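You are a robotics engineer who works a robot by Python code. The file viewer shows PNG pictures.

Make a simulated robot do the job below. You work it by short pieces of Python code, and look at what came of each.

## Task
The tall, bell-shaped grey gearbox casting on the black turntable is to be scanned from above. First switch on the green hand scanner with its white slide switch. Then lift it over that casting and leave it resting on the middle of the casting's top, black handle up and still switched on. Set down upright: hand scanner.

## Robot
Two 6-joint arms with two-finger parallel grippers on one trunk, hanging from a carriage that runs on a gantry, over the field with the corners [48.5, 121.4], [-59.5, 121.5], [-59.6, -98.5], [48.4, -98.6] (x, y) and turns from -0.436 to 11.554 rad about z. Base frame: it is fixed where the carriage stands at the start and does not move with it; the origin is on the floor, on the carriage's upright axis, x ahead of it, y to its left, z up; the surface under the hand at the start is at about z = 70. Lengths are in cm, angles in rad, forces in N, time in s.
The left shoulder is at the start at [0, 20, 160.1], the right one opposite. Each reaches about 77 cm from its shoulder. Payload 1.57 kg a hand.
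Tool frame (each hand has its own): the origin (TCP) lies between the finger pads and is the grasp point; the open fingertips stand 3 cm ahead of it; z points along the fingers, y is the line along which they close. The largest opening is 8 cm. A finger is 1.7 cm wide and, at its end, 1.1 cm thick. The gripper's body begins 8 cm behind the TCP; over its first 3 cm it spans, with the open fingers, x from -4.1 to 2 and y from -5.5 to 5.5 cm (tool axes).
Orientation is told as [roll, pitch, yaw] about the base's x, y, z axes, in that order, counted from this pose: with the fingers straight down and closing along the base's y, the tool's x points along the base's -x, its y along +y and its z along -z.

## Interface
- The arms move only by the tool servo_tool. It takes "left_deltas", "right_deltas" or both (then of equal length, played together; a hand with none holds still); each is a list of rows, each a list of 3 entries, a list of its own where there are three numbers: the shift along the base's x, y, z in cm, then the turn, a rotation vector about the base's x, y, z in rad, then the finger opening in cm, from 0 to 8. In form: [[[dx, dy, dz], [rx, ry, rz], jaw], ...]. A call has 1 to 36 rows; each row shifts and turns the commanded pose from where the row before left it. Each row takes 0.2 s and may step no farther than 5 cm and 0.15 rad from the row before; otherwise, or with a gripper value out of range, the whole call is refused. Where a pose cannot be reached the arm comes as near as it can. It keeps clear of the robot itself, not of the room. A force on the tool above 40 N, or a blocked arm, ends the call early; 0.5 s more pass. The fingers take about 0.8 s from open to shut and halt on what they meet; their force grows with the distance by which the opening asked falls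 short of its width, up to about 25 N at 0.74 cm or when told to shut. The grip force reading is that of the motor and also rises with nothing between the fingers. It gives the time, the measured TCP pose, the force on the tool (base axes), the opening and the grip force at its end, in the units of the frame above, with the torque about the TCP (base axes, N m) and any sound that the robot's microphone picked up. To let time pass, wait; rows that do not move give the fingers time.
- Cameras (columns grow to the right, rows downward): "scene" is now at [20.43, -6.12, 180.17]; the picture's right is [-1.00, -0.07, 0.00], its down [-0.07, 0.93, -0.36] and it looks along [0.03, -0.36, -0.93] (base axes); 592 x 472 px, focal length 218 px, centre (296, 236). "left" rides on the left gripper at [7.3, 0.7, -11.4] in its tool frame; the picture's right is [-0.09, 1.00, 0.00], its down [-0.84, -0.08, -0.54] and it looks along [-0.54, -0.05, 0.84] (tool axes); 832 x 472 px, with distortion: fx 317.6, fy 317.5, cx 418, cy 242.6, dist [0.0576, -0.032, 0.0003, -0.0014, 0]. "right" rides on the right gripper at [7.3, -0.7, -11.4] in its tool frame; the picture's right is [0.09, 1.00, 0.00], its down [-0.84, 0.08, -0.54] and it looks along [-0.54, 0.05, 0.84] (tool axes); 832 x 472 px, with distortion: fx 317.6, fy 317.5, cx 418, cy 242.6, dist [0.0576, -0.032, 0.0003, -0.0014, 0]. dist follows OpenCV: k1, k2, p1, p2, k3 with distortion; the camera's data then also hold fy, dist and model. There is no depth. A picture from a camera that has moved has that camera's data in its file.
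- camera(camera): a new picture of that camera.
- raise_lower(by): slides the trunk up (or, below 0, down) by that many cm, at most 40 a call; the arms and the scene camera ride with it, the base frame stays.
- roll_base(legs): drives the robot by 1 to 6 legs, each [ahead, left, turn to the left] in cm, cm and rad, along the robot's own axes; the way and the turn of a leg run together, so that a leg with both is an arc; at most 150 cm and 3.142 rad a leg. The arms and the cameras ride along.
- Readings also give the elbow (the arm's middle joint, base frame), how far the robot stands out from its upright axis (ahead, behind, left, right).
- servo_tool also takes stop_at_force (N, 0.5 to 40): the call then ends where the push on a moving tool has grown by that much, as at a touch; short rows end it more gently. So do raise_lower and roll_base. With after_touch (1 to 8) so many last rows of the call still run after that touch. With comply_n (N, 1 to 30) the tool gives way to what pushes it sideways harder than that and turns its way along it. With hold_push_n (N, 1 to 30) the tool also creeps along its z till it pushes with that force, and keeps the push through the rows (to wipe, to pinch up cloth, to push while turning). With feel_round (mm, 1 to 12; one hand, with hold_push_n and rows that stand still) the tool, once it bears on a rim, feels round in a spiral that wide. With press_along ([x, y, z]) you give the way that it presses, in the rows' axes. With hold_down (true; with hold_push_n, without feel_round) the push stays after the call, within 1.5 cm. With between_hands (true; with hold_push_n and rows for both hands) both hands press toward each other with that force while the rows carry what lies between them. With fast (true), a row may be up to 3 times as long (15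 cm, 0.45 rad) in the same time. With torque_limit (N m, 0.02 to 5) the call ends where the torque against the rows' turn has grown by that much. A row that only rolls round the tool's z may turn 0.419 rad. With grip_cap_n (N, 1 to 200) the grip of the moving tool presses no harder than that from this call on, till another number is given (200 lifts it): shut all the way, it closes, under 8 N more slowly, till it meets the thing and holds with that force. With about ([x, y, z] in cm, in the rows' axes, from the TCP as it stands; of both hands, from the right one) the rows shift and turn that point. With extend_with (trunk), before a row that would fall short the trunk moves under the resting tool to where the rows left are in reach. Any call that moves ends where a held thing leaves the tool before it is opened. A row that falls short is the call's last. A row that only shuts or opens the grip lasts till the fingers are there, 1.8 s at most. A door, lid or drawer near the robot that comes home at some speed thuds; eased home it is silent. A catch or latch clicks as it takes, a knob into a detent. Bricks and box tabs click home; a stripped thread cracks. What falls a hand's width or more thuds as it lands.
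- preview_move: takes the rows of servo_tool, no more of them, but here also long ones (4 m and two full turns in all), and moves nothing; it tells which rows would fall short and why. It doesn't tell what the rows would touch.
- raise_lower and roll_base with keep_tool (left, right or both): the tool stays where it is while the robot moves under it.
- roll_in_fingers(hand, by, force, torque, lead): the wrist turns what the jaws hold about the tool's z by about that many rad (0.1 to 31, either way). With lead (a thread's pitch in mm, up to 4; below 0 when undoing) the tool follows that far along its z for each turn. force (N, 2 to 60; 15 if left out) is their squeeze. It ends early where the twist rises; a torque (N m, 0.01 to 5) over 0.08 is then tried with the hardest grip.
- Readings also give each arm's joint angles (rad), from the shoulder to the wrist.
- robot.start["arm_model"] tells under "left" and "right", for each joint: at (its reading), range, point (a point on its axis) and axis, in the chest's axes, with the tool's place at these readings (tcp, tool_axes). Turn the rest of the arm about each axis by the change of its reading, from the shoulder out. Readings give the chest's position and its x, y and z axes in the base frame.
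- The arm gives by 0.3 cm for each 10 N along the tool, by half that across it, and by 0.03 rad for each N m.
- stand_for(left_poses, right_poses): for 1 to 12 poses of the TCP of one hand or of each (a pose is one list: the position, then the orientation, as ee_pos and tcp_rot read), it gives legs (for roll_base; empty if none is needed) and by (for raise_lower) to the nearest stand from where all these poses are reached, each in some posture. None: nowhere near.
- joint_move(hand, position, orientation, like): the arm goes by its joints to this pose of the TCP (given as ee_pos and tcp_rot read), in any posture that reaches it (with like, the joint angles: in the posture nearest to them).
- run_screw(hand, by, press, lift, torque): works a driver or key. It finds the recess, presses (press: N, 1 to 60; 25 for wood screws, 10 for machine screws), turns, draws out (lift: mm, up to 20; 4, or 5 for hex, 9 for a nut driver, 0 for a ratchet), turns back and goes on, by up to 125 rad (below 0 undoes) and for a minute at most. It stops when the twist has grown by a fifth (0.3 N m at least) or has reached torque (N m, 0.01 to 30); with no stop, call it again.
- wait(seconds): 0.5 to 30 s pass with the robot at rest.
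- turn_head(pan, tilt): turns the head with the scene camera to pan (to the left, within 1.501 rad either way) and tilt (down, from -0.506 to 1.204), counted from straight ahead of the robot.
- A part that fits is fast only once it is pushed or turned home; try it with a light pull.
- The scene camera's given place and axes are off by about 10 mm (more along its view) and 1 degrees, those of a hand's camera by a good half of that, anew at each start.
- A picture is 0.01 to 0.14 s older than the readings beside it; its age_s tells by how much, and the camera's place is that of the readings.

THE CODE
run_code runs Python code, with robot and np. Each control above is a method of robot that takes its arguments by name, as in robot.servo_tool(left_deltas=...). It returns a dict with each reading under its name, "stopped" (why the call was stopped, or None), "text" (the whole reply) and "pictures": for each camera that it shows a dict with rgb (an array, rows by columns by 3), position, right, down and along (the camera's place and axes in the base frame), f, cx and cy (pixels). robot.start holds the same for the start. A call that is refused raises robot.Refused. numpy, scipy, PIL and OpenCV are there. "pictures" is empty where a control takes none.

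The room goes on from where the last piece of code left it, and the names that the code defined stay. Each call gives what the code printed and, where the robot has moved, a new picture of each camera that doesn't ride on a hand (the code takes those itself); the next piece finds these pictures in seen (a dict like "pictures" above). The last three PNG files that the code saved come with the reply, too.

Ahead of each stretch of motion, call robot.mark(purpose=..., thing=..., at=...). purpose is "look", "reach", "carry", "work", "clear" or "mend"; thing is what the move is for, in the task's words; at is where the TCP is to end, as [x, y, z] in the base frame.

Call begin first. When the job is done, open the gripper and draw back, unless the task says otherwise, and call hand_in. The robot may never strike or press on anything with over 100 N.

Request:
begin()

```text
The code runs in /workdir/runs/start0.
time: 0.0
left_ee_pos: [32.0, 19.96, 99.96]
left_tcp_rot: [0.0, -0.498, 0.0]
left_contact_force: [0.2, 0.3, -0.6]
left_torque: [0.01, -0.04, 0.01]
left_opening: 8.02
left_finger_force: 0.0
left_joint angles: [0.0, -0.12, 0.0, 1.403, 0.0, -0.784, 0.0]
left_elbow: [-0.17, 20.05, 129.65]
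right_ee_pos: [31.11, -43.63, 100.01]
right_tcp_rot: [-0.001, 0.001, 0.0]
right_contact_force: [1.1, 0.1, -0.5]
right_torque: [-0.03, 0.0, 0.01]
right_opening: 7.95
right_finger_force: 0.2
right_joint angles: [0.653, 0.686, 0.0, 0.274, 0.0, -0.96, -0.653]
right_elbow: [17.24, -33.3, 138.53]
trunk travel left (down, up): [-60.0, 3.6]
robot x, y, heading: [0.19, -0.11, 0.001]
stands out: [36.2, 9.4, 26.3, 49.2]
chest position: [-0.11, -0.02, 160.08]
chest axes: [[1.0, 0.0, 0.0], [0.0, 1.0, 0.0], [0.0, 0.0, 1.0]]
head pan, tilt: [-1.499, 1.201]
at 0 s; pictures: scene
```

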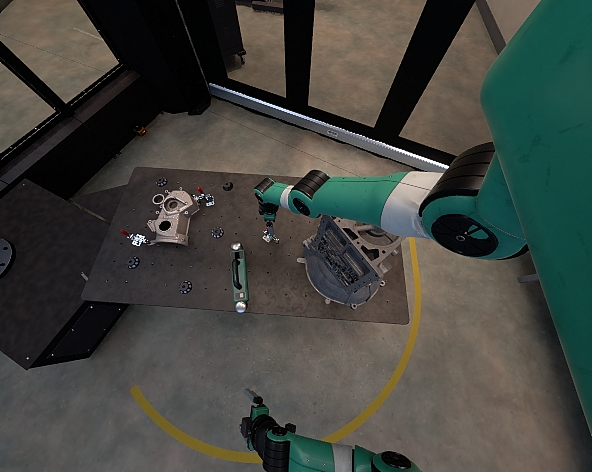

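```python
from PIL import Image
import cv2, json
def save(p,name,crop=None,s=1):
    a=p['rgb']
    if crop: a=a[crop[1]:crop[3],crop[0]:crop[2]]
    im=Image.fromarray(a)
    if s!=1: im=im.resize((int(im.width*s),int(im.height*s)),Image.BICUBIC)
    im.save(name)
print(robot.start.keys())
print(robot.start['arm_model'])
S0=robot.start['pictures']['scene']
print({k:v for k,v in S0.items() if k!='rgb'})
r=robot.camera(camera='right'); R0=r['pictures']['right']
l=robot.camera(camera='left'); L0=l['pictures']['left']
print({k:v for k,v in R0.items() if k!='rgb'})
save(S0,'s0.png',(200,170,420,335),5)
save(R0,'r0.png',None,1.5)
save(L0,'l0.png',None,1.5)
```

```text
dict_keys(['stopped', 'text', 'time', 'left_ee_pos', 'left_tcp_rot', 'left_contact_force', 'left_torque', 'left_opening', 'left_finger_force', 'left_joint angles', 'left_elbow', 'right_ee_pos', 'right_tcp_rot', 'right_contact_force', 'right_torque', 'right_opening', 'right_finger_force', 'right_joint angles', 'right_elbow', 'trunk travel left (down, up)', 'robot x, y, heading', 'stands out', 'chest position', 'chest axes', 'head pan, tilt', 'pictures', 'arm_model'])
{'left': {'at': [0.0, -0.1199, 0.0, 1.40412, 0.0, -0.78418, 0.0], 'range': [[-1.8675, 1.8675], [-1.15192, 2.16421], [0.0, 0.0], [0.03491, 2.56563], [-2.86234, 2.86234], [-0.95993, 2.00713], [-3.00197, 3.00197]], 'point': [[0.0, 19.96, 9.52], [0.0, 19.96, 0.0], [-1.09, 19.96, -9.02], [-0.3, 19.96, -30.47], [5.97, 19.96, -35.8], [21.3, 19.96, -40.32], [24.66, 19.96, -46.47]], 'axis': [[0.0, 0.0, 1.0], [0.0, -1.0, 0.0], [0.0, 0.0, 0.0], [0.0, -1.0, 0.0], [-0.9592, 0.0, 0.2827], [0.0, -1.0, 0.0], [-0.4794, 0.0, 0.8776]], 'slides': [False, False, False, False, False, False, False], 'tcp': [32.09, 19.96, -60.07], 'tool_axes': [[-0.8776, 0.0001, -0.4794],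 [0.0001, 1.0, 0.0], [0.4794, 0.0, -0.8776]]}, 'right': {'at': [0.65223, 0.68574, 0.0, 0.27437, -0.00017, -0.95993, -0.65223], 'range': [[-1.8675, 1.8675], [-1.15192, 2.16421], [0.0, 0.0], [0.03491, 2.56563], [-2.86234, 2.86234], [-0.95993, 2.00713], [-3.00197, 3.00197]], 'point': [[0.0, -19.96, 9.52], [0.0, -19.96, 0.0], [4.57, -23.45, -7.03], [17.3, -33.17, -21.33], [20.67, -35.75, -28.38], [31.08, -43.7, -37.54], [31.08, -43.7, -44.54]], 'axis': [[0.0, 0.0, -1.0], [-0.607, -0.7947, 0.0], [0.0, 0.0, 0.0], [-0.607, -0.7947, 0.0], [0.6511, -0.4973, -0.5734], [-0.6069, -0.7947, 0.0001], [0.0001, -0.0002, -1.0]], 'slides': [False, False, False, False, False, False, False], 'tcp': [31.08, -43.7, -60.04], 'tool_axes': [[-1.0, 0.0, -0.0001], [0.0, 1.0, -0.0002], [0.0001, -0.0002, -1.0]]}}
{'position': array([ 20.43,  -6.12, 180.17]), 'right': array([-0.9975, -0.0707,  0.    ]), 'down': array([-0.0659,  0.9297, -0.3624]), 'along': array([ 0.0256, -0.3614, -0.932 ]), 'f': 217.8, 'cx': 296.0, 'cy': 236.0, 'age_s': 0.035}
{'position': array([ 23.9 , -44.34, 111.49]), 'right': array([-9.120e-02,  9.959e-01, -2.000e-04]), 'down': array([0.8371, 0.0767, 0.5417]), 'along': array([ 0.5394,  0.0492, -0.8406]), 'f': 317.6, 'cx': 418.0, 'cy': 242.6, 'fy': 317.5, 'dist': array([ 0.0576, -0.032 ,  0.0003, -0.0014,  0.    ]), 'model': 'radial', 'age_s': 0.05}
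at 0 s; pictures: s0.png, r0.png, l0.png
```

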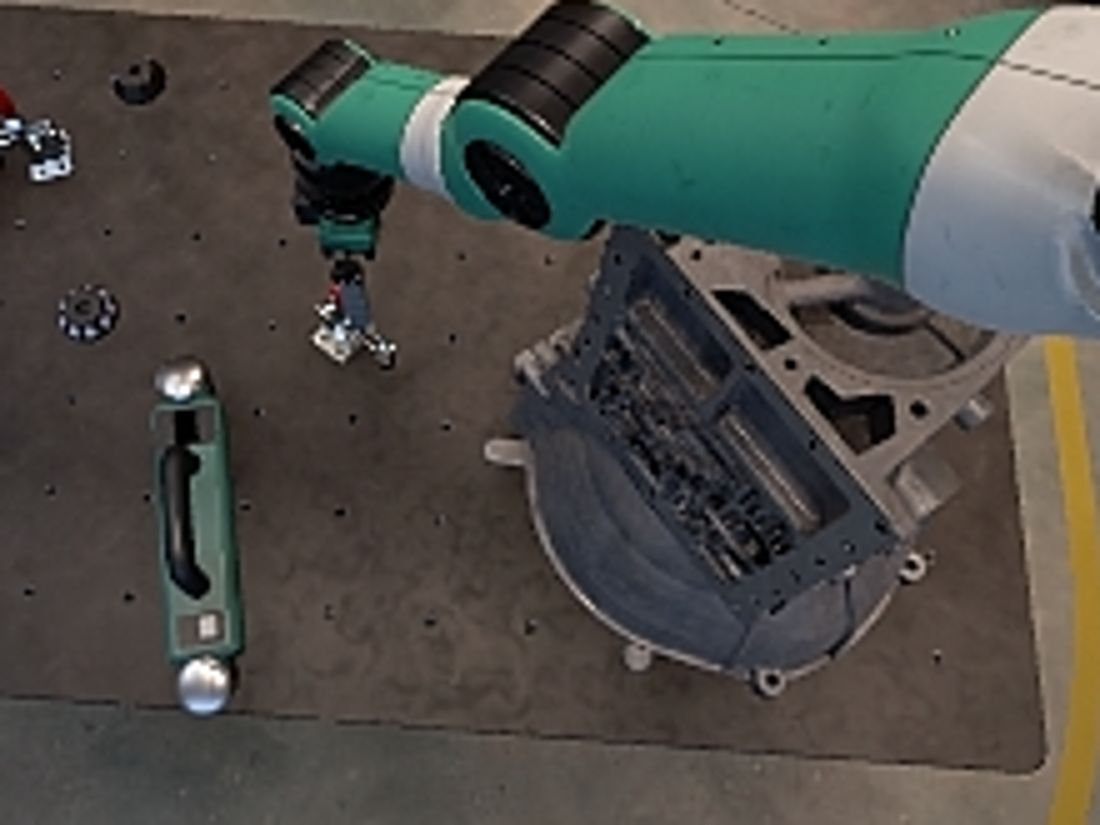

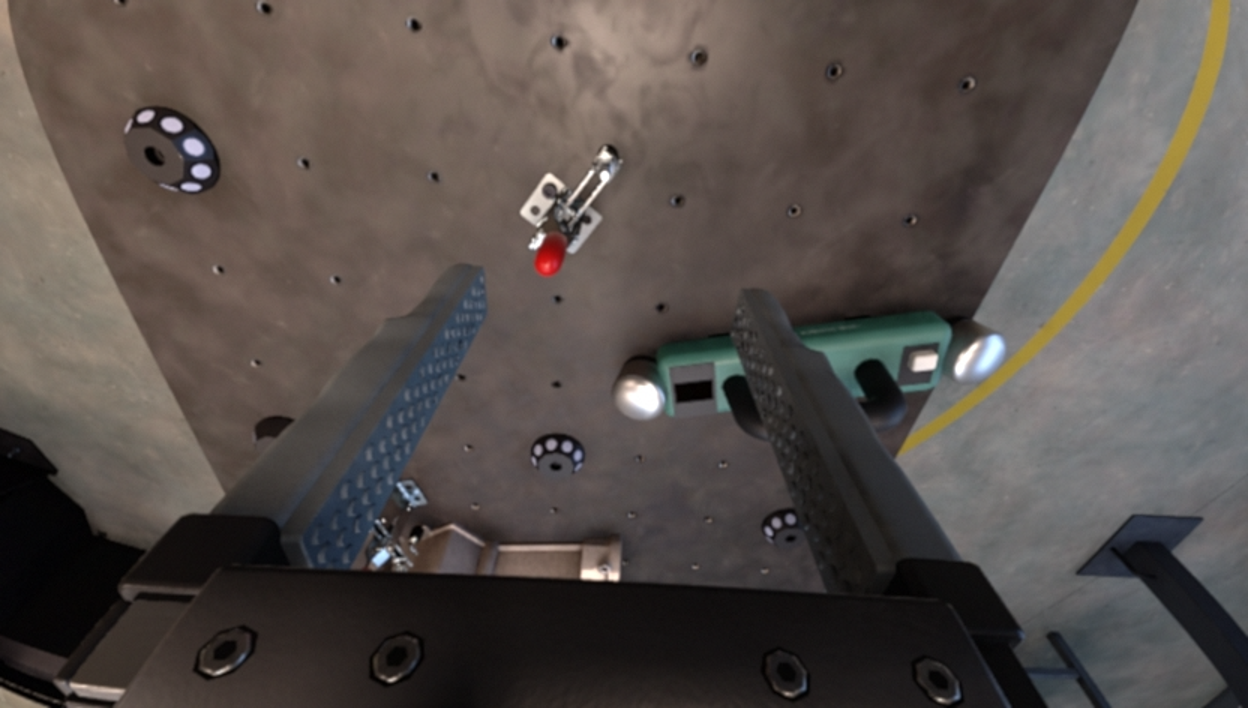

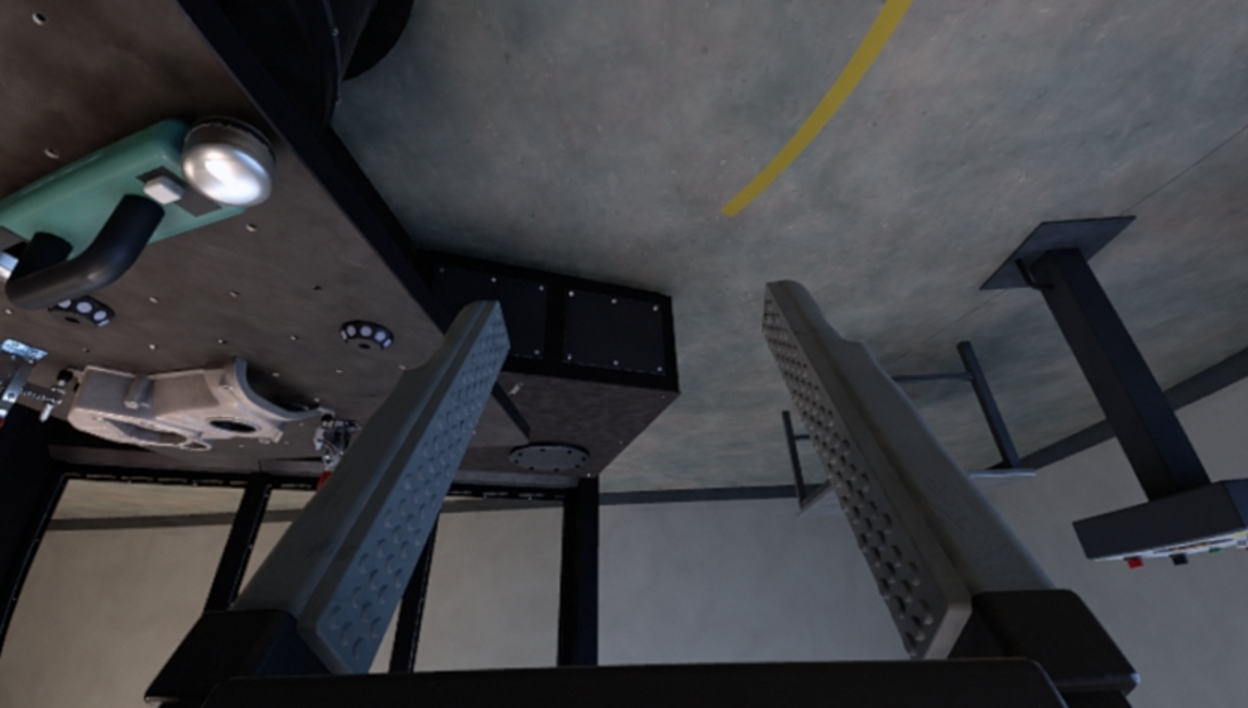

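```python
def ray(p,u,v):
    if 'dist' in p:
        K=np.array([[p['f'],0,p['cx']],[0,p['fy'],p['cy']],[0,0,1]])
        x,y=cv2.undistortPoints(np.array([[[u,v]]],float),K,np.array(p['dist']))[0,0]
    else:
        x=(u-p['cx'])/p['f']; y=(v-p['cy'])/p['f']
    d=x*np.array(p['right'])+y*np.array(p['down'])+np.array(p['along'])
    return np.array(p['position'],float), d/np.linalg.norm(d)
def atz(p,u,v,z):
    o,d=ray(p,u,v); return o+d*(z-o[2])/d[2]
def tri(*obs):
    A=np.zeros((3,3));b=np.zeros(3);rs=[]
    for p,u,v in obs:
        o,d=ray(p,u,v); M=np.eye(3)-np.outer(d,d);A+=M;b+=M@o;rs.append((o,M))
    X=np.linalg.solve(A,b)
    return X.round(2),[round(float(np.linalg.norm(M@(X-o))),2) for o,M in rs]
def proj(p,X):
    X=np.atleast_2d(np.array(X,float))-np.array(p['position'])
    c=np.stack([X@np.array(p['right']),X@np.array(p['down']),X@np.array(p['along'])],1)
    if 'dist' in p:
        K=np.array([[p['f'],0,p['cx']],[0,p['fy'],p['cy']],[0,0,1]])
        return cv2.projectPoints(c,np.zeros(3),np.zeros(3),K,np.array(p['dist']))[0][:,0]
    return np.stack([c[:,0]/c[:,2]*p['f']+p['cx'],c[:,1]/c[:,2]*p['f']+p['cy']],1)
from PIL import ImageDraw
def zoom(p,name,crop,s,step=10,gam=1.0,pts=None):
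    a=p['rgb'][crop[1]:crop[3],crop[0]:crop[2]]
    if gam!=1: a=(255*(a/255.)**gam).astype(np.uint8)
    im=Image.fromarray(a); im=im.resize((int(im.width*s),int(im.height*s)),Image.BICUBIC)
    d=ImageDraw.Draw(im)
    for u in range((crop[0]//step+1)*step,crop[2],step):
        x=(u-crop[0]+.5)*s; d.line([x,0,x,8],fill=(255,255,0)); d.text((x-8,9),str(u),fill=(255,255,0))
    for v in range((crop[1]//step+1)*step,crop[3],step):
        y=(v-crop[1]+.5)*s; d.line([0,y,8,y],fill=(255,255,0)); d.text((10,y-5),str(v),fill=(255,255,0))
    if pts is not None:
        for u,v in pts:
            x=(u-crop[0]+.5)*s;y=(v-crop[1]+.5)*s
            d.ellipse([x-3,y-3,x+3,y+3],outline=(255,0,0))
    im.save(name)
zoom(S0,'a.png',(215,235,265,320),12)
zoom(R0,'b.png',(400,190,680,310),5)
zoom(L0,'c.png',(0,60,200,220),6)
```

```text
at 0 s; pictures: a.png, b.png, c.png
```

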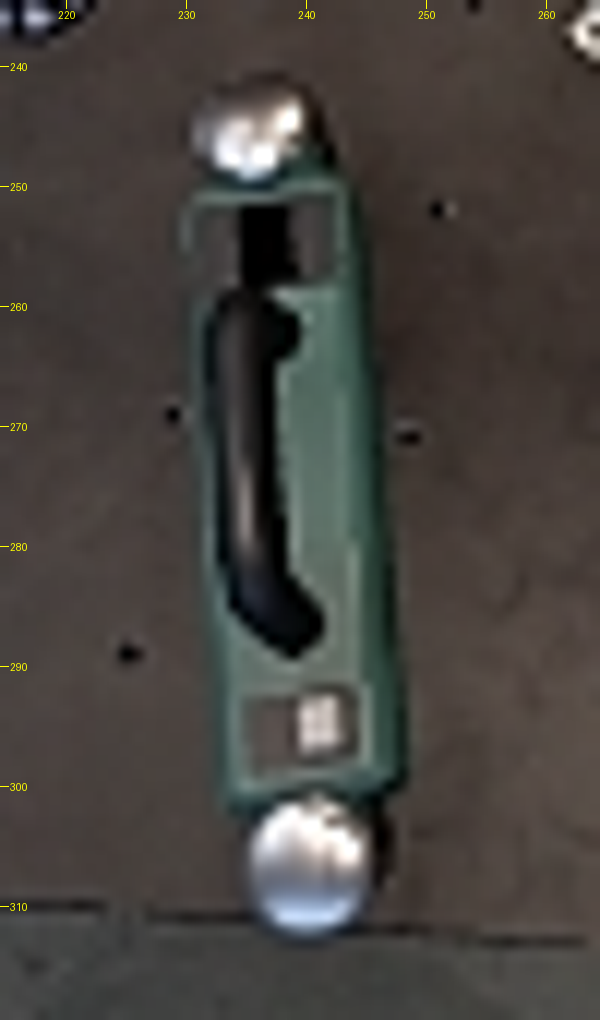

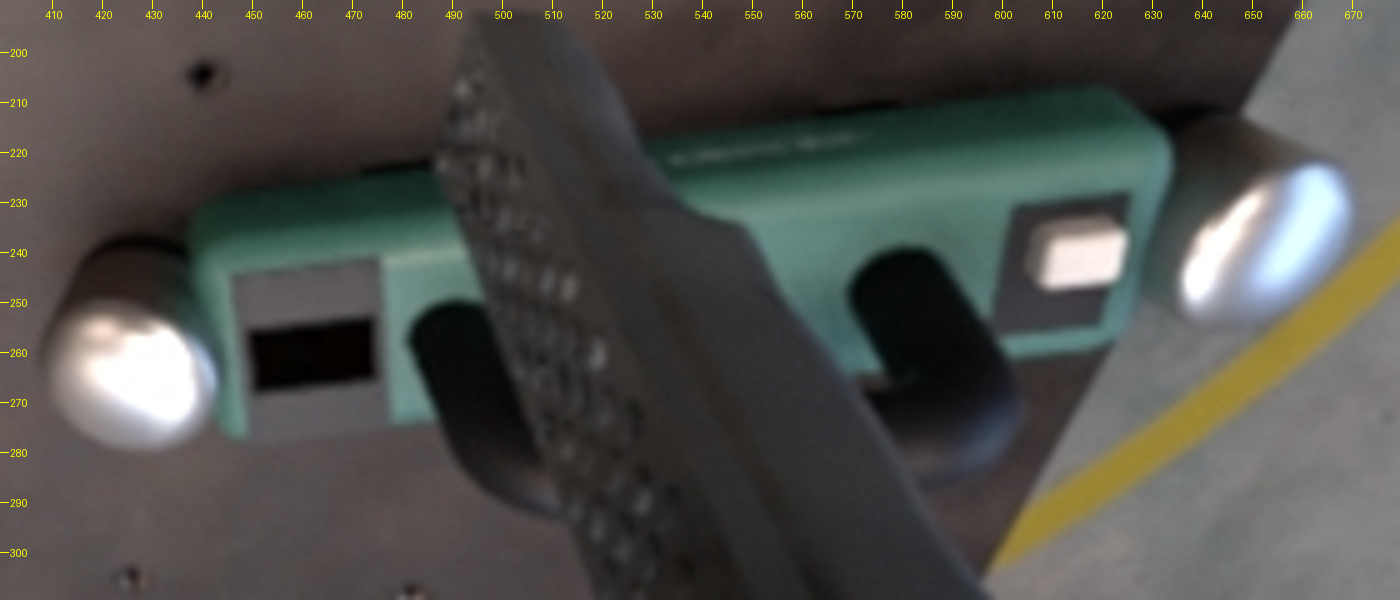

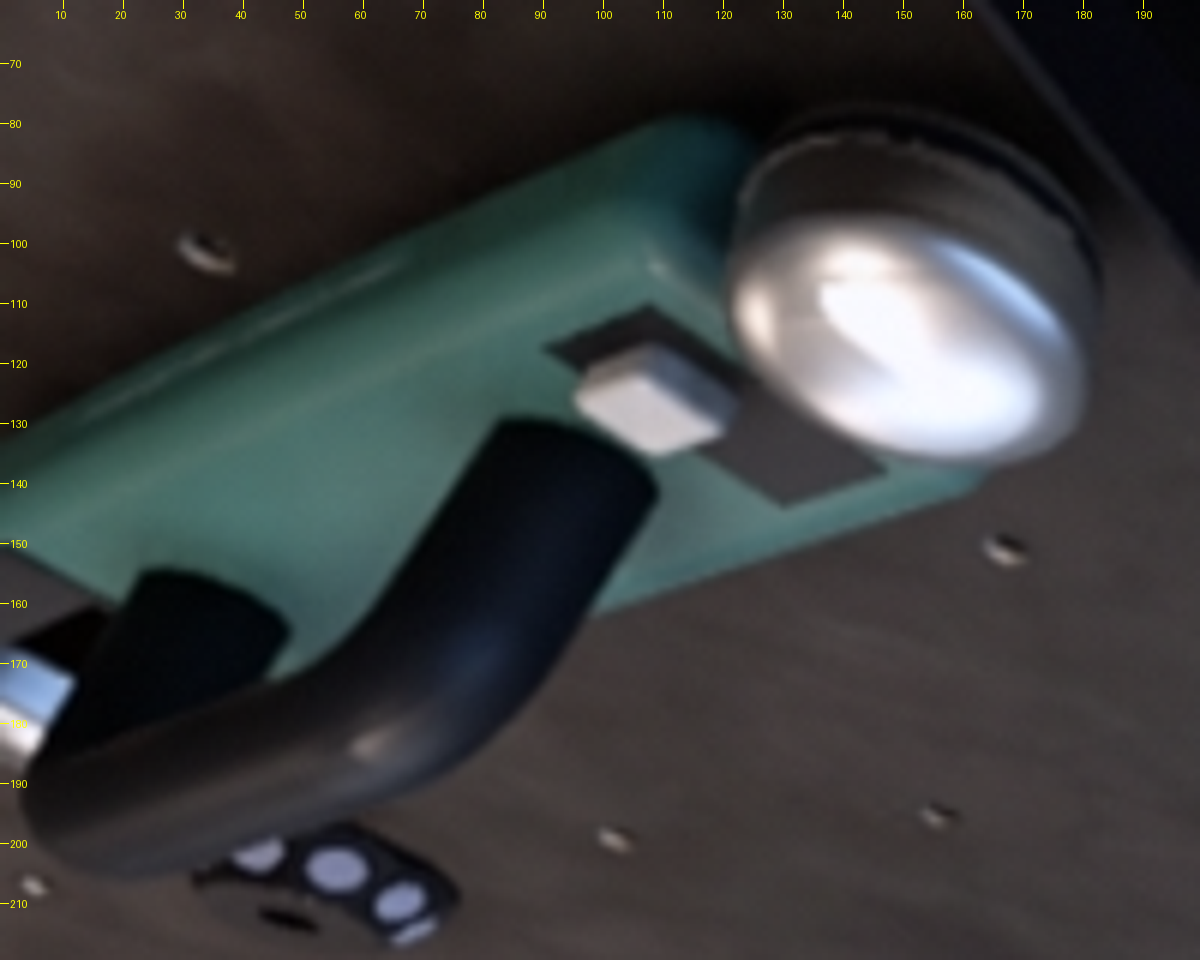

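```python
print('knob top',tri((S0,241,294.7),(R0,616,241),(L0,108,128.5)), tri((R0,616,241),(L0,108,128.5)))
print('plate corners')
print(tri((R0,602.3,230.3),(L0,89.8,117.5)))
print(tri((R0,625.5,227.8),(L0,107.8,110)))
print(tri((R0,597.8,256.5),(L0,130,144)))
print(tri((R0,619,254.5),(L0,147,137.7)))
print('post near',tri((R0,580,249),(L0,95,139)))
print('post far',tri((R0,491,258),(L0,35,163)))
print('dome near', tri((S0,240.3,306.5),(R0,652.5,238),(L0,152,117)))
print('dome far', tri((S0,235.3,245.3),(R0,426,265)))
for z in (74,75,76):
    print(z,'display', [atz(R0,u,v,z).round(1) for u,v in [(445.5,244.3),(475.7,240.7),(477.5,274.5),(449,277.5)]])
zoom(S0,'a.png',(290,200,410,320),9,gam=0.7)
zoom(L0,'b.png',(0,0,416,330),3,step=20,gam=0.7)
```

```text
knob top (array([ 45.31, -15.82,  74.93]), [1.63, 0.63, 1.12]) (array([ 44.31, -15.94,  75.09]), [0.23, 0.23])
plate corners
(array([ 43.36, -17.69,  74.11]), [0.26, 0.26])
(array([ 42.7 , -14.83,  74.1 ]), [0.27, 0.27])
(array([ 47.6 , -16.61,  74.13]), [0.23, 0.23])
(array([ 46.97, -13.83,  74.1 ]), [0.27, 0.27])
post near (array([ 46.28, -19.76,  74.39]), [0.36, 0.36])
post far (array([ 49.1 , -31.54,  74.15]), [0.35, 0.35])
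dome near (array([ 44.96, -10.55,  74.1 ]), [1.65, 0.73, 1.05])
dome far (array([ 54.79, -40.61,  70.61]), [0.55, 0.55])
74 display [array([ 47.9, -38.3,  74. ]), array([ 46.9, -34.1,  74. ]), array([ 52.8, -32.7,  74. ]), array([ 53.8, -36.9,  74. ])]
75 display [array([ 47.2, -38.4,  75. ]), array([ 46.3, -34.4,  75. ]), array([ 52. , -33.1,  75. ]), array([ 53. , -37.1,  75. ])]
76 display [array([ 46.6, -38.6,  76. ]), array([ 45.7, -34.7,  76. ]), array([ 51.3, -33.4,  76. ]), array([ 52.2, -37.3,  76. ])]
at 0 s; pictures: a.png, b.png
```

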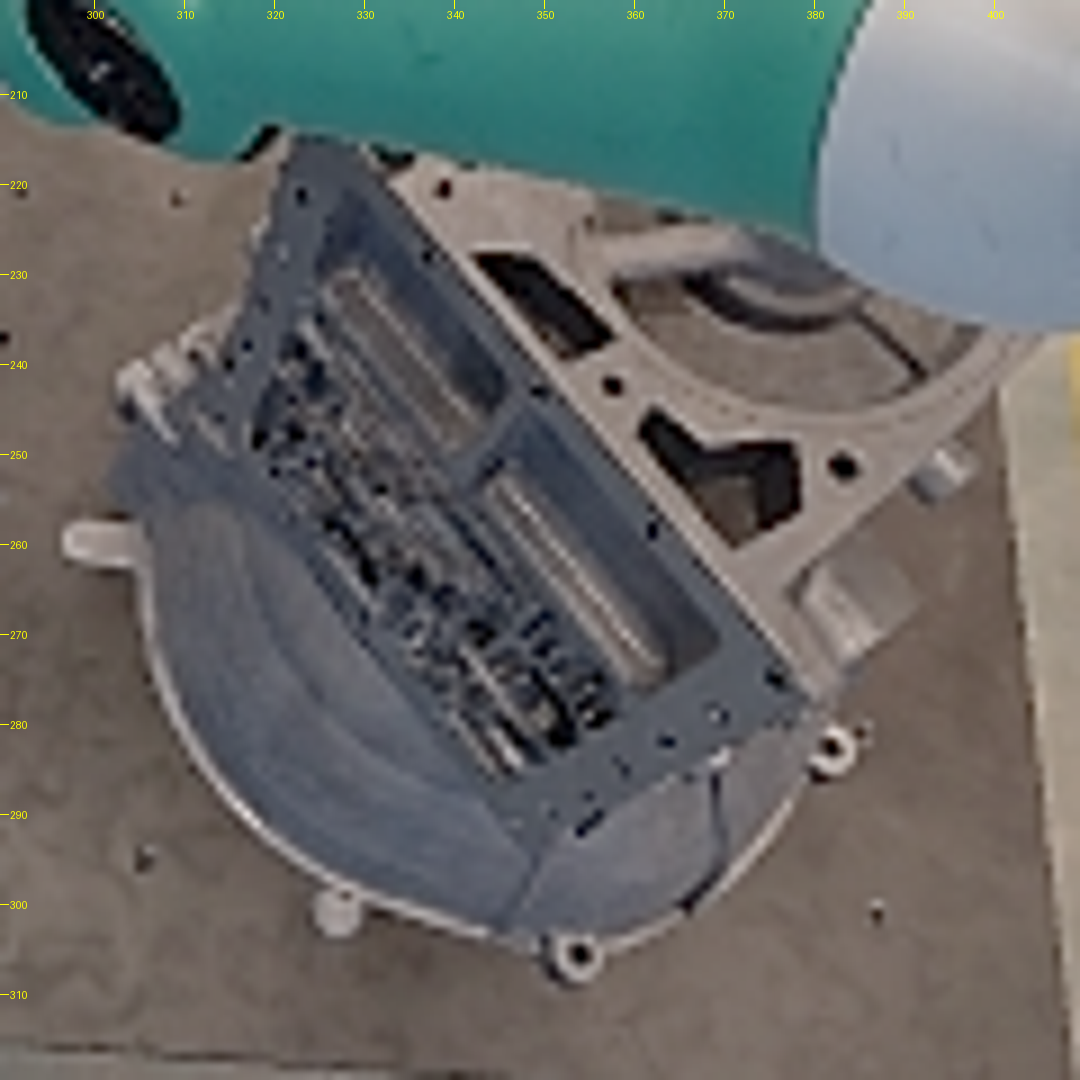

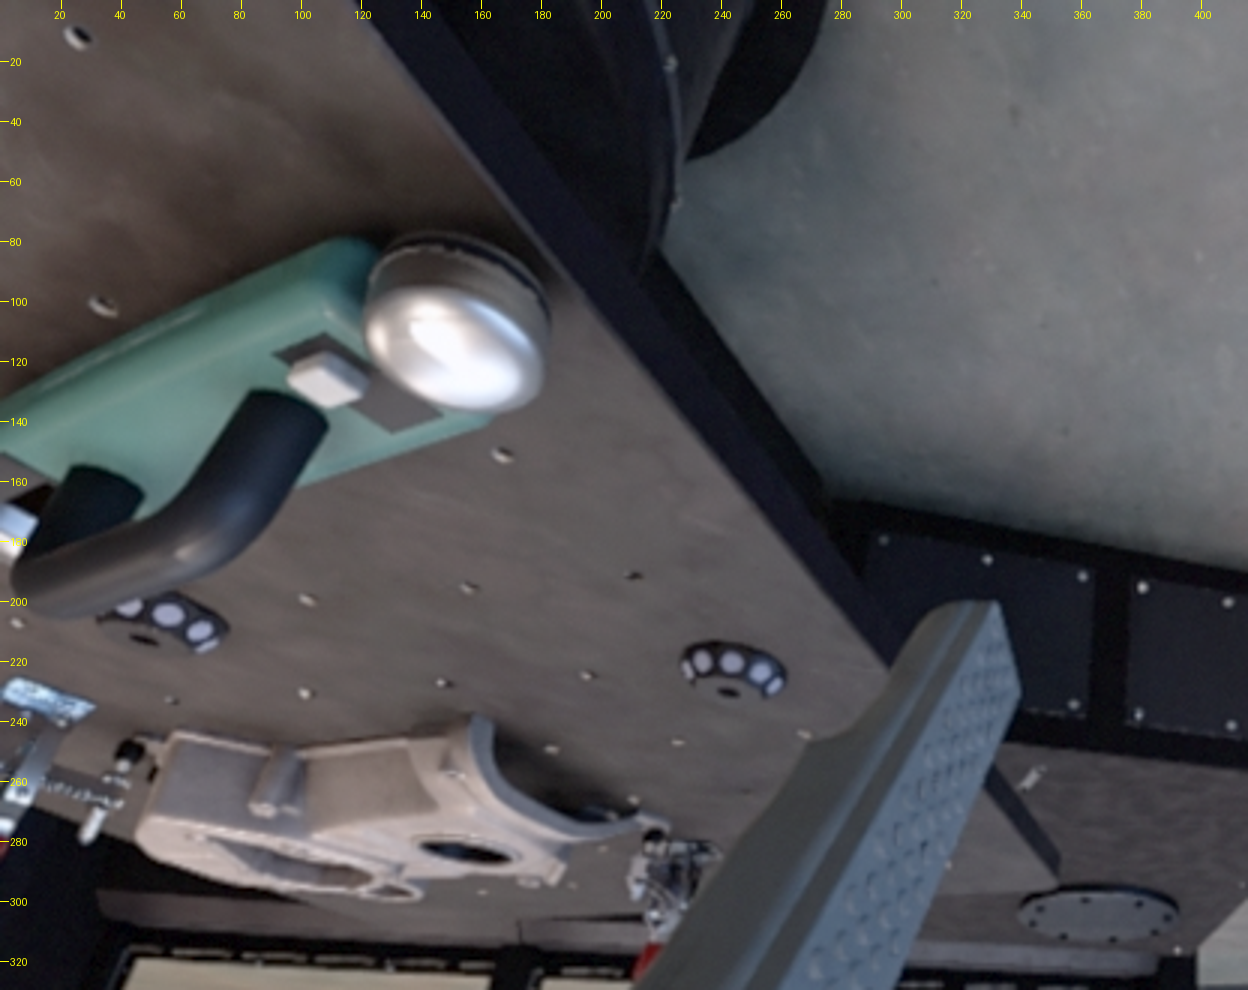

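```python
from scipy.spatial.transform import Rotation as Rot
from scipy.optimize import least_squares
AM=robot.start['arm_model']
R00=np.diag([-1.,1,-1])
def rpy2R(r): return Rot.from_euler('xyz',r).as_matrix()@R00
def R2rpy(R): return Rot.from_matrix(R@R00.T).as_euler('xyz')
def fk(q,h='right'):
    m=AM[h]; R=np.eye(3); t=np.zeros(3); P=[]
    for i in range(7):
        p=np.array(m['point'][i]); a=np.array(m['axis'][i])
        P.append(R@p+t)
        if np.linalg.norm(a)<.5: continue
        Ri=Rot.from_rotvec(a/np.linalg.norm(a)*(q[i]-m['at'][i])).as_matrix()
        t=R@(p-Ri@p)+t; R=R@Ri
    return R@np.array(m['tcp'])+t, R@np.array(m['tool_axes']).T, np.array(P)
idx=[0,1,3,4,5,6]
def ik(p,R,chest,q0,h='right'):
    rg=np.array(AM[h]['range'])[idx]
    def f(x):
        q=np.zeros(7);q[idx]=x
        a,B,_=fk(q,h)
        return np.r_[a+chest-p,20*Rot.from_matrix(B@R.T).as_rotvec()]
    s=least_squares(f,np.clip(np.array(q0)[idx],rg[:,0]+1e-3,rg[:,1]-1e-3),bounds=(rg[:,0],rg[:,1]))
    q=np.zeros(7);q[idx]=s.x
    return q,np.linalg.norm(s.fun)
np.set_printoptions(precision=2,suppress=True)
print('pedestal base',atz(L0,705,168,0),'its head',atz(L0,780,350,95), 'stand',atz(L0,643,230,0),atz(L0,525,276,0))
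print('table corners',[atz(S0,u,v,70) for u,v in [(81,300),(409,324),(136,167)]])
yaw=-1.336
for base in [(15,37),(20,37),(20,32)]:
  for th in (0.5,0.7,0.85):
    print(base,th)
    for cz in (140,133):
        ch=np.array([*base,cz])
        print('  grasp',cz,*ik(np.array([47.7,-25.6,79.5]),rpy2R([0,-th,yaw]),ch,[.8,.6,0,.6,0,-.5,0]))
        print('  switch',cz,*ik(np.array([42,-16.5,77.5]),rpy2R([0,-th+0.3,yaw]),ch,[.8,.6,0,.6,0,-.5,0]))
    for z in (130,122):
        print('  place',z,*ik(np.array([-3,-38,z]),rpy2R([0,-th,-1.88]),np.array([*base,163]),[1.8,.9,0,.6,0,-.5,0]))
```

```text
pedestal base [159.46 161.58   0.  ] its head [113.92 107.43  95.  ] stand [221.84 163.23   0.  ] [291.95  99.19   0.  ]
table corners [array([125.55,  -8.07,  70.  ]), array([-32.54,  -8.41,  70.  ]), array([125.49, -87.55,  70.  ])]
(15, 37) 0.5
  grasp 140 [ 0.84  0.69  0.    0.25 -0.43 -0.45  0.82] 5.3799802970219455
  switch 140 [ 0.85  0.64  0.    0.25 -0.14 -0.68  0.58] 1.7275274700393761
  grasp 133 [ 0.82  0.8   0.    0.25 -0.4  -0.62  0.78] 1.1595933898395159
  switch 133 [ 0.84  0.87  0.    0.03 -0.14 -0.79  0.59] 1.9784351081185991
  place 130 [ 1.87  1.31  0.    0.03 -0.04 -0.96  0.04] 3.824894544534801
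  place 122 [ 1.87  0.94  0.    0.5  -0.04 -0.96  0.03] 1.944239070709519
(15, 37) 0.7
  grasp 140 [ 0.81  0.64  0.    0.25 -0.86 -0.35  1.24] 5.04517006632122
  switch 140 [ 0.79  0.59  0.    0.25 -0.41 -0.52  0.87] 0.4621339710049944
  grasp 133 [ 0.78  0.73  0.    0.25 -0.79 -0.49  1.17] 0.4402130376971141
  switch 133 [ 0.79  0.32  0.    1.02 -0.25 -0.96  0.64] 1.5736233639643438
  place 130 [ 1.87  0.55  0.    1.29 -0.04 -0.96  0.03] 4.6651816012662595
  place 122 [ 1.87  0.59  0.    1.08 -0.04 -0.96  0.03] 0.7404166609604271
(15, 37) 0.85
  grasp 140 [ 0.79  0.6   0.    0.25 -1.29 -0.33  1.66] 5.332665183712471
  switch 140 [ 0.74  0.54  0.    0.25 -0.77 -0.43  1.25] 0.1239921326137149
  grasp 133 [ 0.75  0.68  0.    0.25 -1.21 -0.45  1.59] 0.5686261091109339
  switch 133 [ 0.74  0.24  0.    1.15 -0.37 -0.95  0.75] 1.9363912192873624e-11
  place 130 [ 1.87  0.49  0.    1.41 -0.04 -0.96  0.03] 2.279615195571934
  place 122 [ 1.87  0.49  0.    1.17 -0.04 -0.82  0.04] 0.6056376340587251
(20, 37) 0.5
  grasp 140 [ 0.92  0.66  0.    0.25 -0.41 -0.43  0.73] 3.257627311326223
  switch 140 [ 0.95  0.56  0.    0.38 -0.11 -0.76  0.46] 4.865774711339197e-10
  grasp 133 [ 0.91  0.58  0.    0.68 -0.28 -0.82  0.57] 6.390563481039822e-11
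  switch 133 [ 0.94  0.74  0.    0.27 -0.11 -0.96  0.46] 4.1035284205742135
  place 130 [ 1.87  1.31  0.    0.03 -0.19 -0.94  0.13] 4.62785910453192
  place 122 [ 1.87  0.93  0.    0.51 -0.18 -0.96  0.12] 3.8697950491590554
(20, 37) 0.7
  grasp 140 [ 0.89  0.6   0.    0.25 -0.91 -0.31  1.24] 2.9267712723281027
  switch 140 [ 0.9   0.33  0.    0.74 -0.25 -0.72  0.6 ] 2.134884638536705e-14
  grasp 133 [ 0.87  0.45  0.    0.8  -0.49 -0.67  0.77] 3.008577540396019e-14
  switch 133 [ 0.91  0.16  0.    1.24 -0.19 -0.96  0.5 ] 2.044379350407979
  place 130 [ 1.87  0.65  0.    1.14 -0.19 -0.96  0.11] 5.469891580502922
  place 122 [ 1.87  0.67  0.    0.95 -0.19 -0.92  0.12] 3.810969006204344
(20, 37) 0.85
  grasp 140 [ 0.86  0.56  0.    0.25 -1.46 -0.3   1.79] 3.298133578054133
  switch 140 [ 0.85  0.25  0.    0.79 -0.45 -0.59  0.8 ] 4.685092387843763e-15
  grasp 133 [ 0.83  0.4   0.    0.77 -0.79 -0.53  1.06] 2.044121100027115e-14
  switch 133 [ 0.85  0.11  0.    1.33 -0.3  -0.96  0.6 ] 4.164333209915616e-09
  place 130 [ 1.87  0.56  0.    1.31 -0.19 -0.96  0.11] 4.134107880620261
  place 122 [ 1.87  0.57  0.    1.04 -0.22 -0.77  0.17] 3.791213061906909
(20, 32) 0.5
  grasp 140 [ 0.83  0.62  0.    0.25 -0.52 -0.47  0.92] 0.7920122065416565
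  switch 140 [ 0.86  0.29  0.    0.85 -0.11 -0.96  0.53] 0.3930394749435508
  grasp 133 [ 0.82  0.38  0.    1.02 -0.29 -0.96  0.62] 0.45751636892210357
  switch 133 [ 0.87  0.08  0.    1.27 -0.1  -0.96  0.5 ] 5.567092048373637
  place 130 [ 1.87  1.28  0.    0.03 -0.24 -0.96  0.17] 7.919374895270354
  place 122 [ 1.87  1.02  0.    0.31 -0.24 -0.96  0.16] 6.408951149394763
(20, 32) 0.7
  grasp 140 [ 0.78  0.55  0.    0.25 -1.09 -0.38  1.51] 0.691667547500971
  switch 140 [ 0.79  0.16  0.    1.01 -0.28 -0.84  0.7 ] 4.358840695044768e-10
  grasp 133 [ 0.77  0.28  0.    1.09 -0.5  -0.81  0.81] 3.7333165371065385e-14
  switch 133 [ 0.81  0.    0.    1.41 -0.23 -0.96  0.61] 2.769807786969833
  place 130 [ 1.87  0.4   0.    1.49 -0.23 -0.96  0.12] 7.363128462513071
  place 122 [ 1.87  0.45  0.    1.26 -0.23 -0.96  0.14] 5.059179169187617
(20, 32) 0.85
  grasp 140 [ 0.75  0.5   0.    0.25 -1.56 -0.41  1.98] 1.3013061245226967
  switch 140 [ 0.73  0.1   0.    1.01 -0.48 -0.7   0.92] 5.472767256078682e-15
  grasp 133 [ 0.73  0.24  0.    1.04 -0.76 -0.67  1.07] 2.6969641859762962e-14
  switch 133 [ 0.74 -0.03  0.    1.46 -0.36 -0.96  0.73] 0.7574720416609121
  place 130 [ 1.87  0.36  0.    1.57 -0.23 -0.96  0.13] 5.6576665861181485
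  place 122 [ 1.87  0.38  0.    1.36 -0.24 -0.9   0.16] 4.7703805682880125
at 0 s; pictures: none, as the robot has not moved
```

```python
robot.mark(purpose='reach',thing='white slide switch of the hand scanner',at=[42,-15.5,77.5])
r=robot.roll_base(legs=[[21,35,0]])
print(r['text'])
S1=robot.camera(camera='scene')['pictures']['scene']
R1=robot.camera(camera='right')['pictures']['right']
zoom(S1,'a.png',(360,90,480,230),8,gam=0.8)
save(R1,'b.png',None,1.5)
```

```text
time: 2.6
left_ee_pos: [52.83, 54.8, 99.95]
left_tcp_rot: [0.0, -0.498, 0.0]
left_contact_force: [-0.5, 0.9, -0.4]
left_torque: [-0.02, 0.01, -0.01]
left_opening: 8.02
left_finger_force: 0.1
left_joint angles: [0.0, -0.12, 0.0, 1.403, 0.0, -0.784, 0.0]
left_elbow: [20.39, 54.54, 129.57]
right_ee_pos: [51.74, -9.07, 100.06]
right_tcp_rot: [-0.001, 0.001, 0.0]
right_contact_force: [-0.8, -0.3, 0.2]
right_torque: [0.02, -0.01, -0.02]
right_opening: 7.95
right_finger_force: 0.1
right_joint angles: [0.653, 0.686, 0.0, 0.274, 0.0, -0.96, -0.651]
right_elbow: [37.95, 1.42, 138.71]
trunk travel left (down, up): [-60.0, 3.6]
robot x, y, heading: [20.7, 34.84, 0.002]
stands out: [36.2, 9.4, 26.3, 49.2]
chest position: [20.79, 34.71, 160.0]
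chest axes: [[1.0, 0.0, 0.0], [0.0, 1.0, -0.0001], [0.0, 0.0001, 1.0]]
head pan, tilt: [-1.499, 1.201]
at 3 s; pictures: scene, a.png, b.png
```

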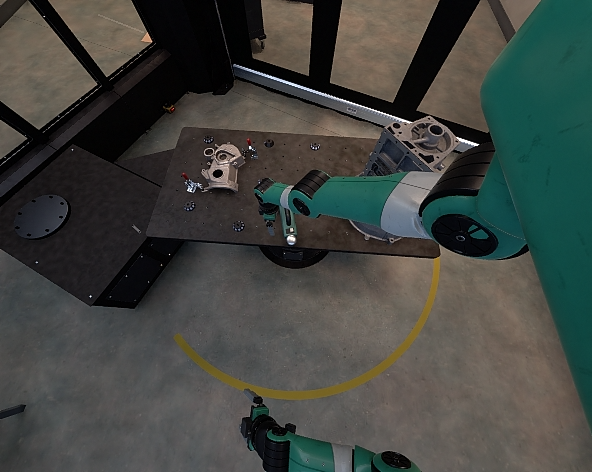

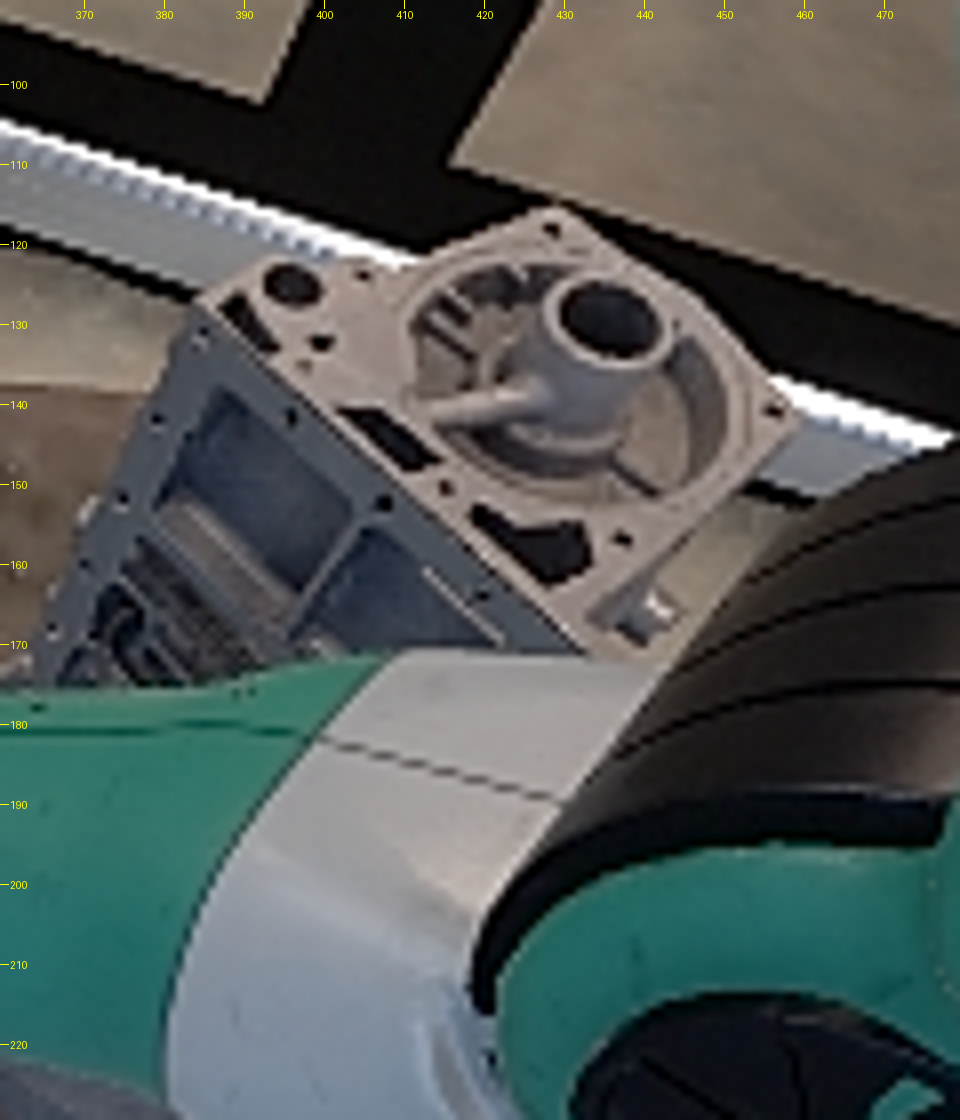

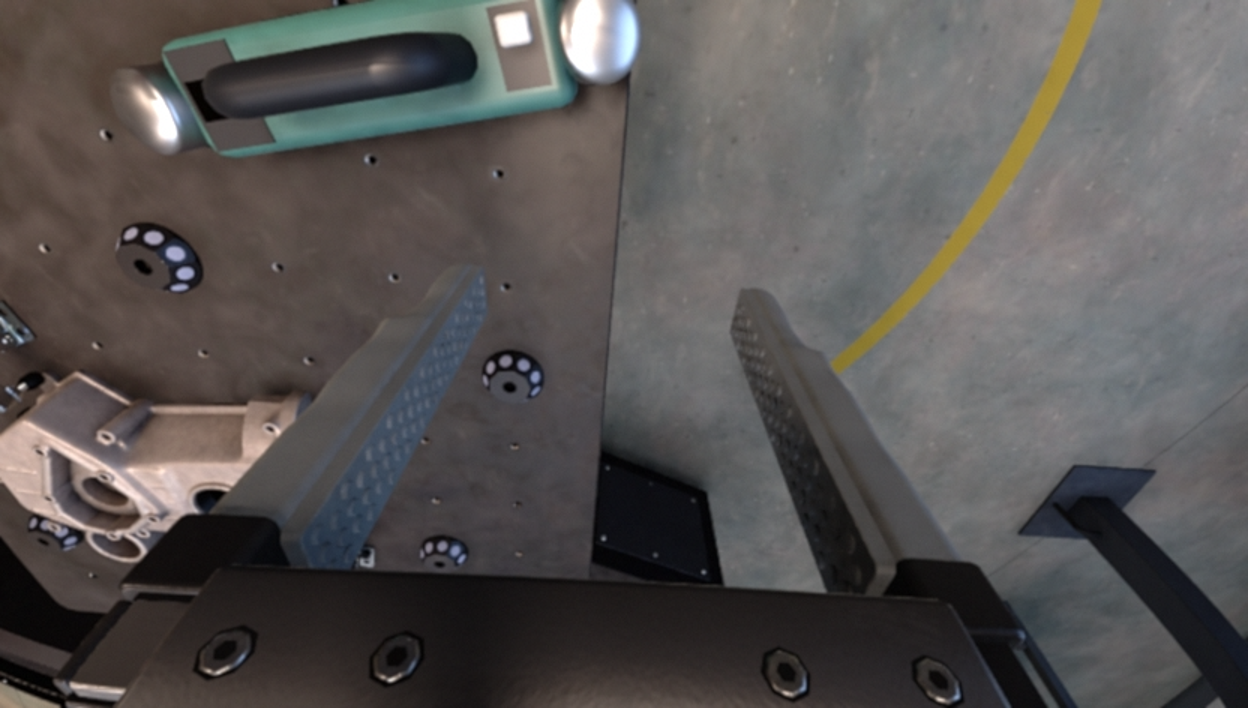

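```python
for n,a,b in [('h1',(338.8,220.3),(399.6,132.2)),('h2',(357.5,242.3),(415,150.4)),('h3',(383,251.3),(437.3,156.8)),('side hole',(349.5,243),(407.4,152.3)),('side2',(362,258),(419.7,163.8)),('side3',(323,221.2),(379,141.7))]:
    print(n,tri((S0,*a),(S1,*b)))
zoom(S1,'a.png',(378,108,464,178),13,gam=0.9,step=5)
zoom(R1,'b.png',(60,0,440,130),3.7,step=20)
zoom(S0,'c.png',(328,210,410,285),13,gam=0.9,step=5)
```

```text
h1 (array([ 10.11, -33.73, 123.65]), [0.02, 0.02])
h2 (array([  4.43, -28.25, 121.44]), [0.08, 0.08])
h3 (array([ -2.68, -26.03, 121.46]), [0.04, 0.04])
side hole (array([  6.46, -28.29, 120.33]), [0.09, 0.09])
side2 (array([  2.75, -24.06, 119.92]), [0.07, 0.07])
side3 (array([ 13.94, -37.02, 115.7 ]), [0.19, 0.19])
at 3 s; pictures: a.png, b.png, c.png
```

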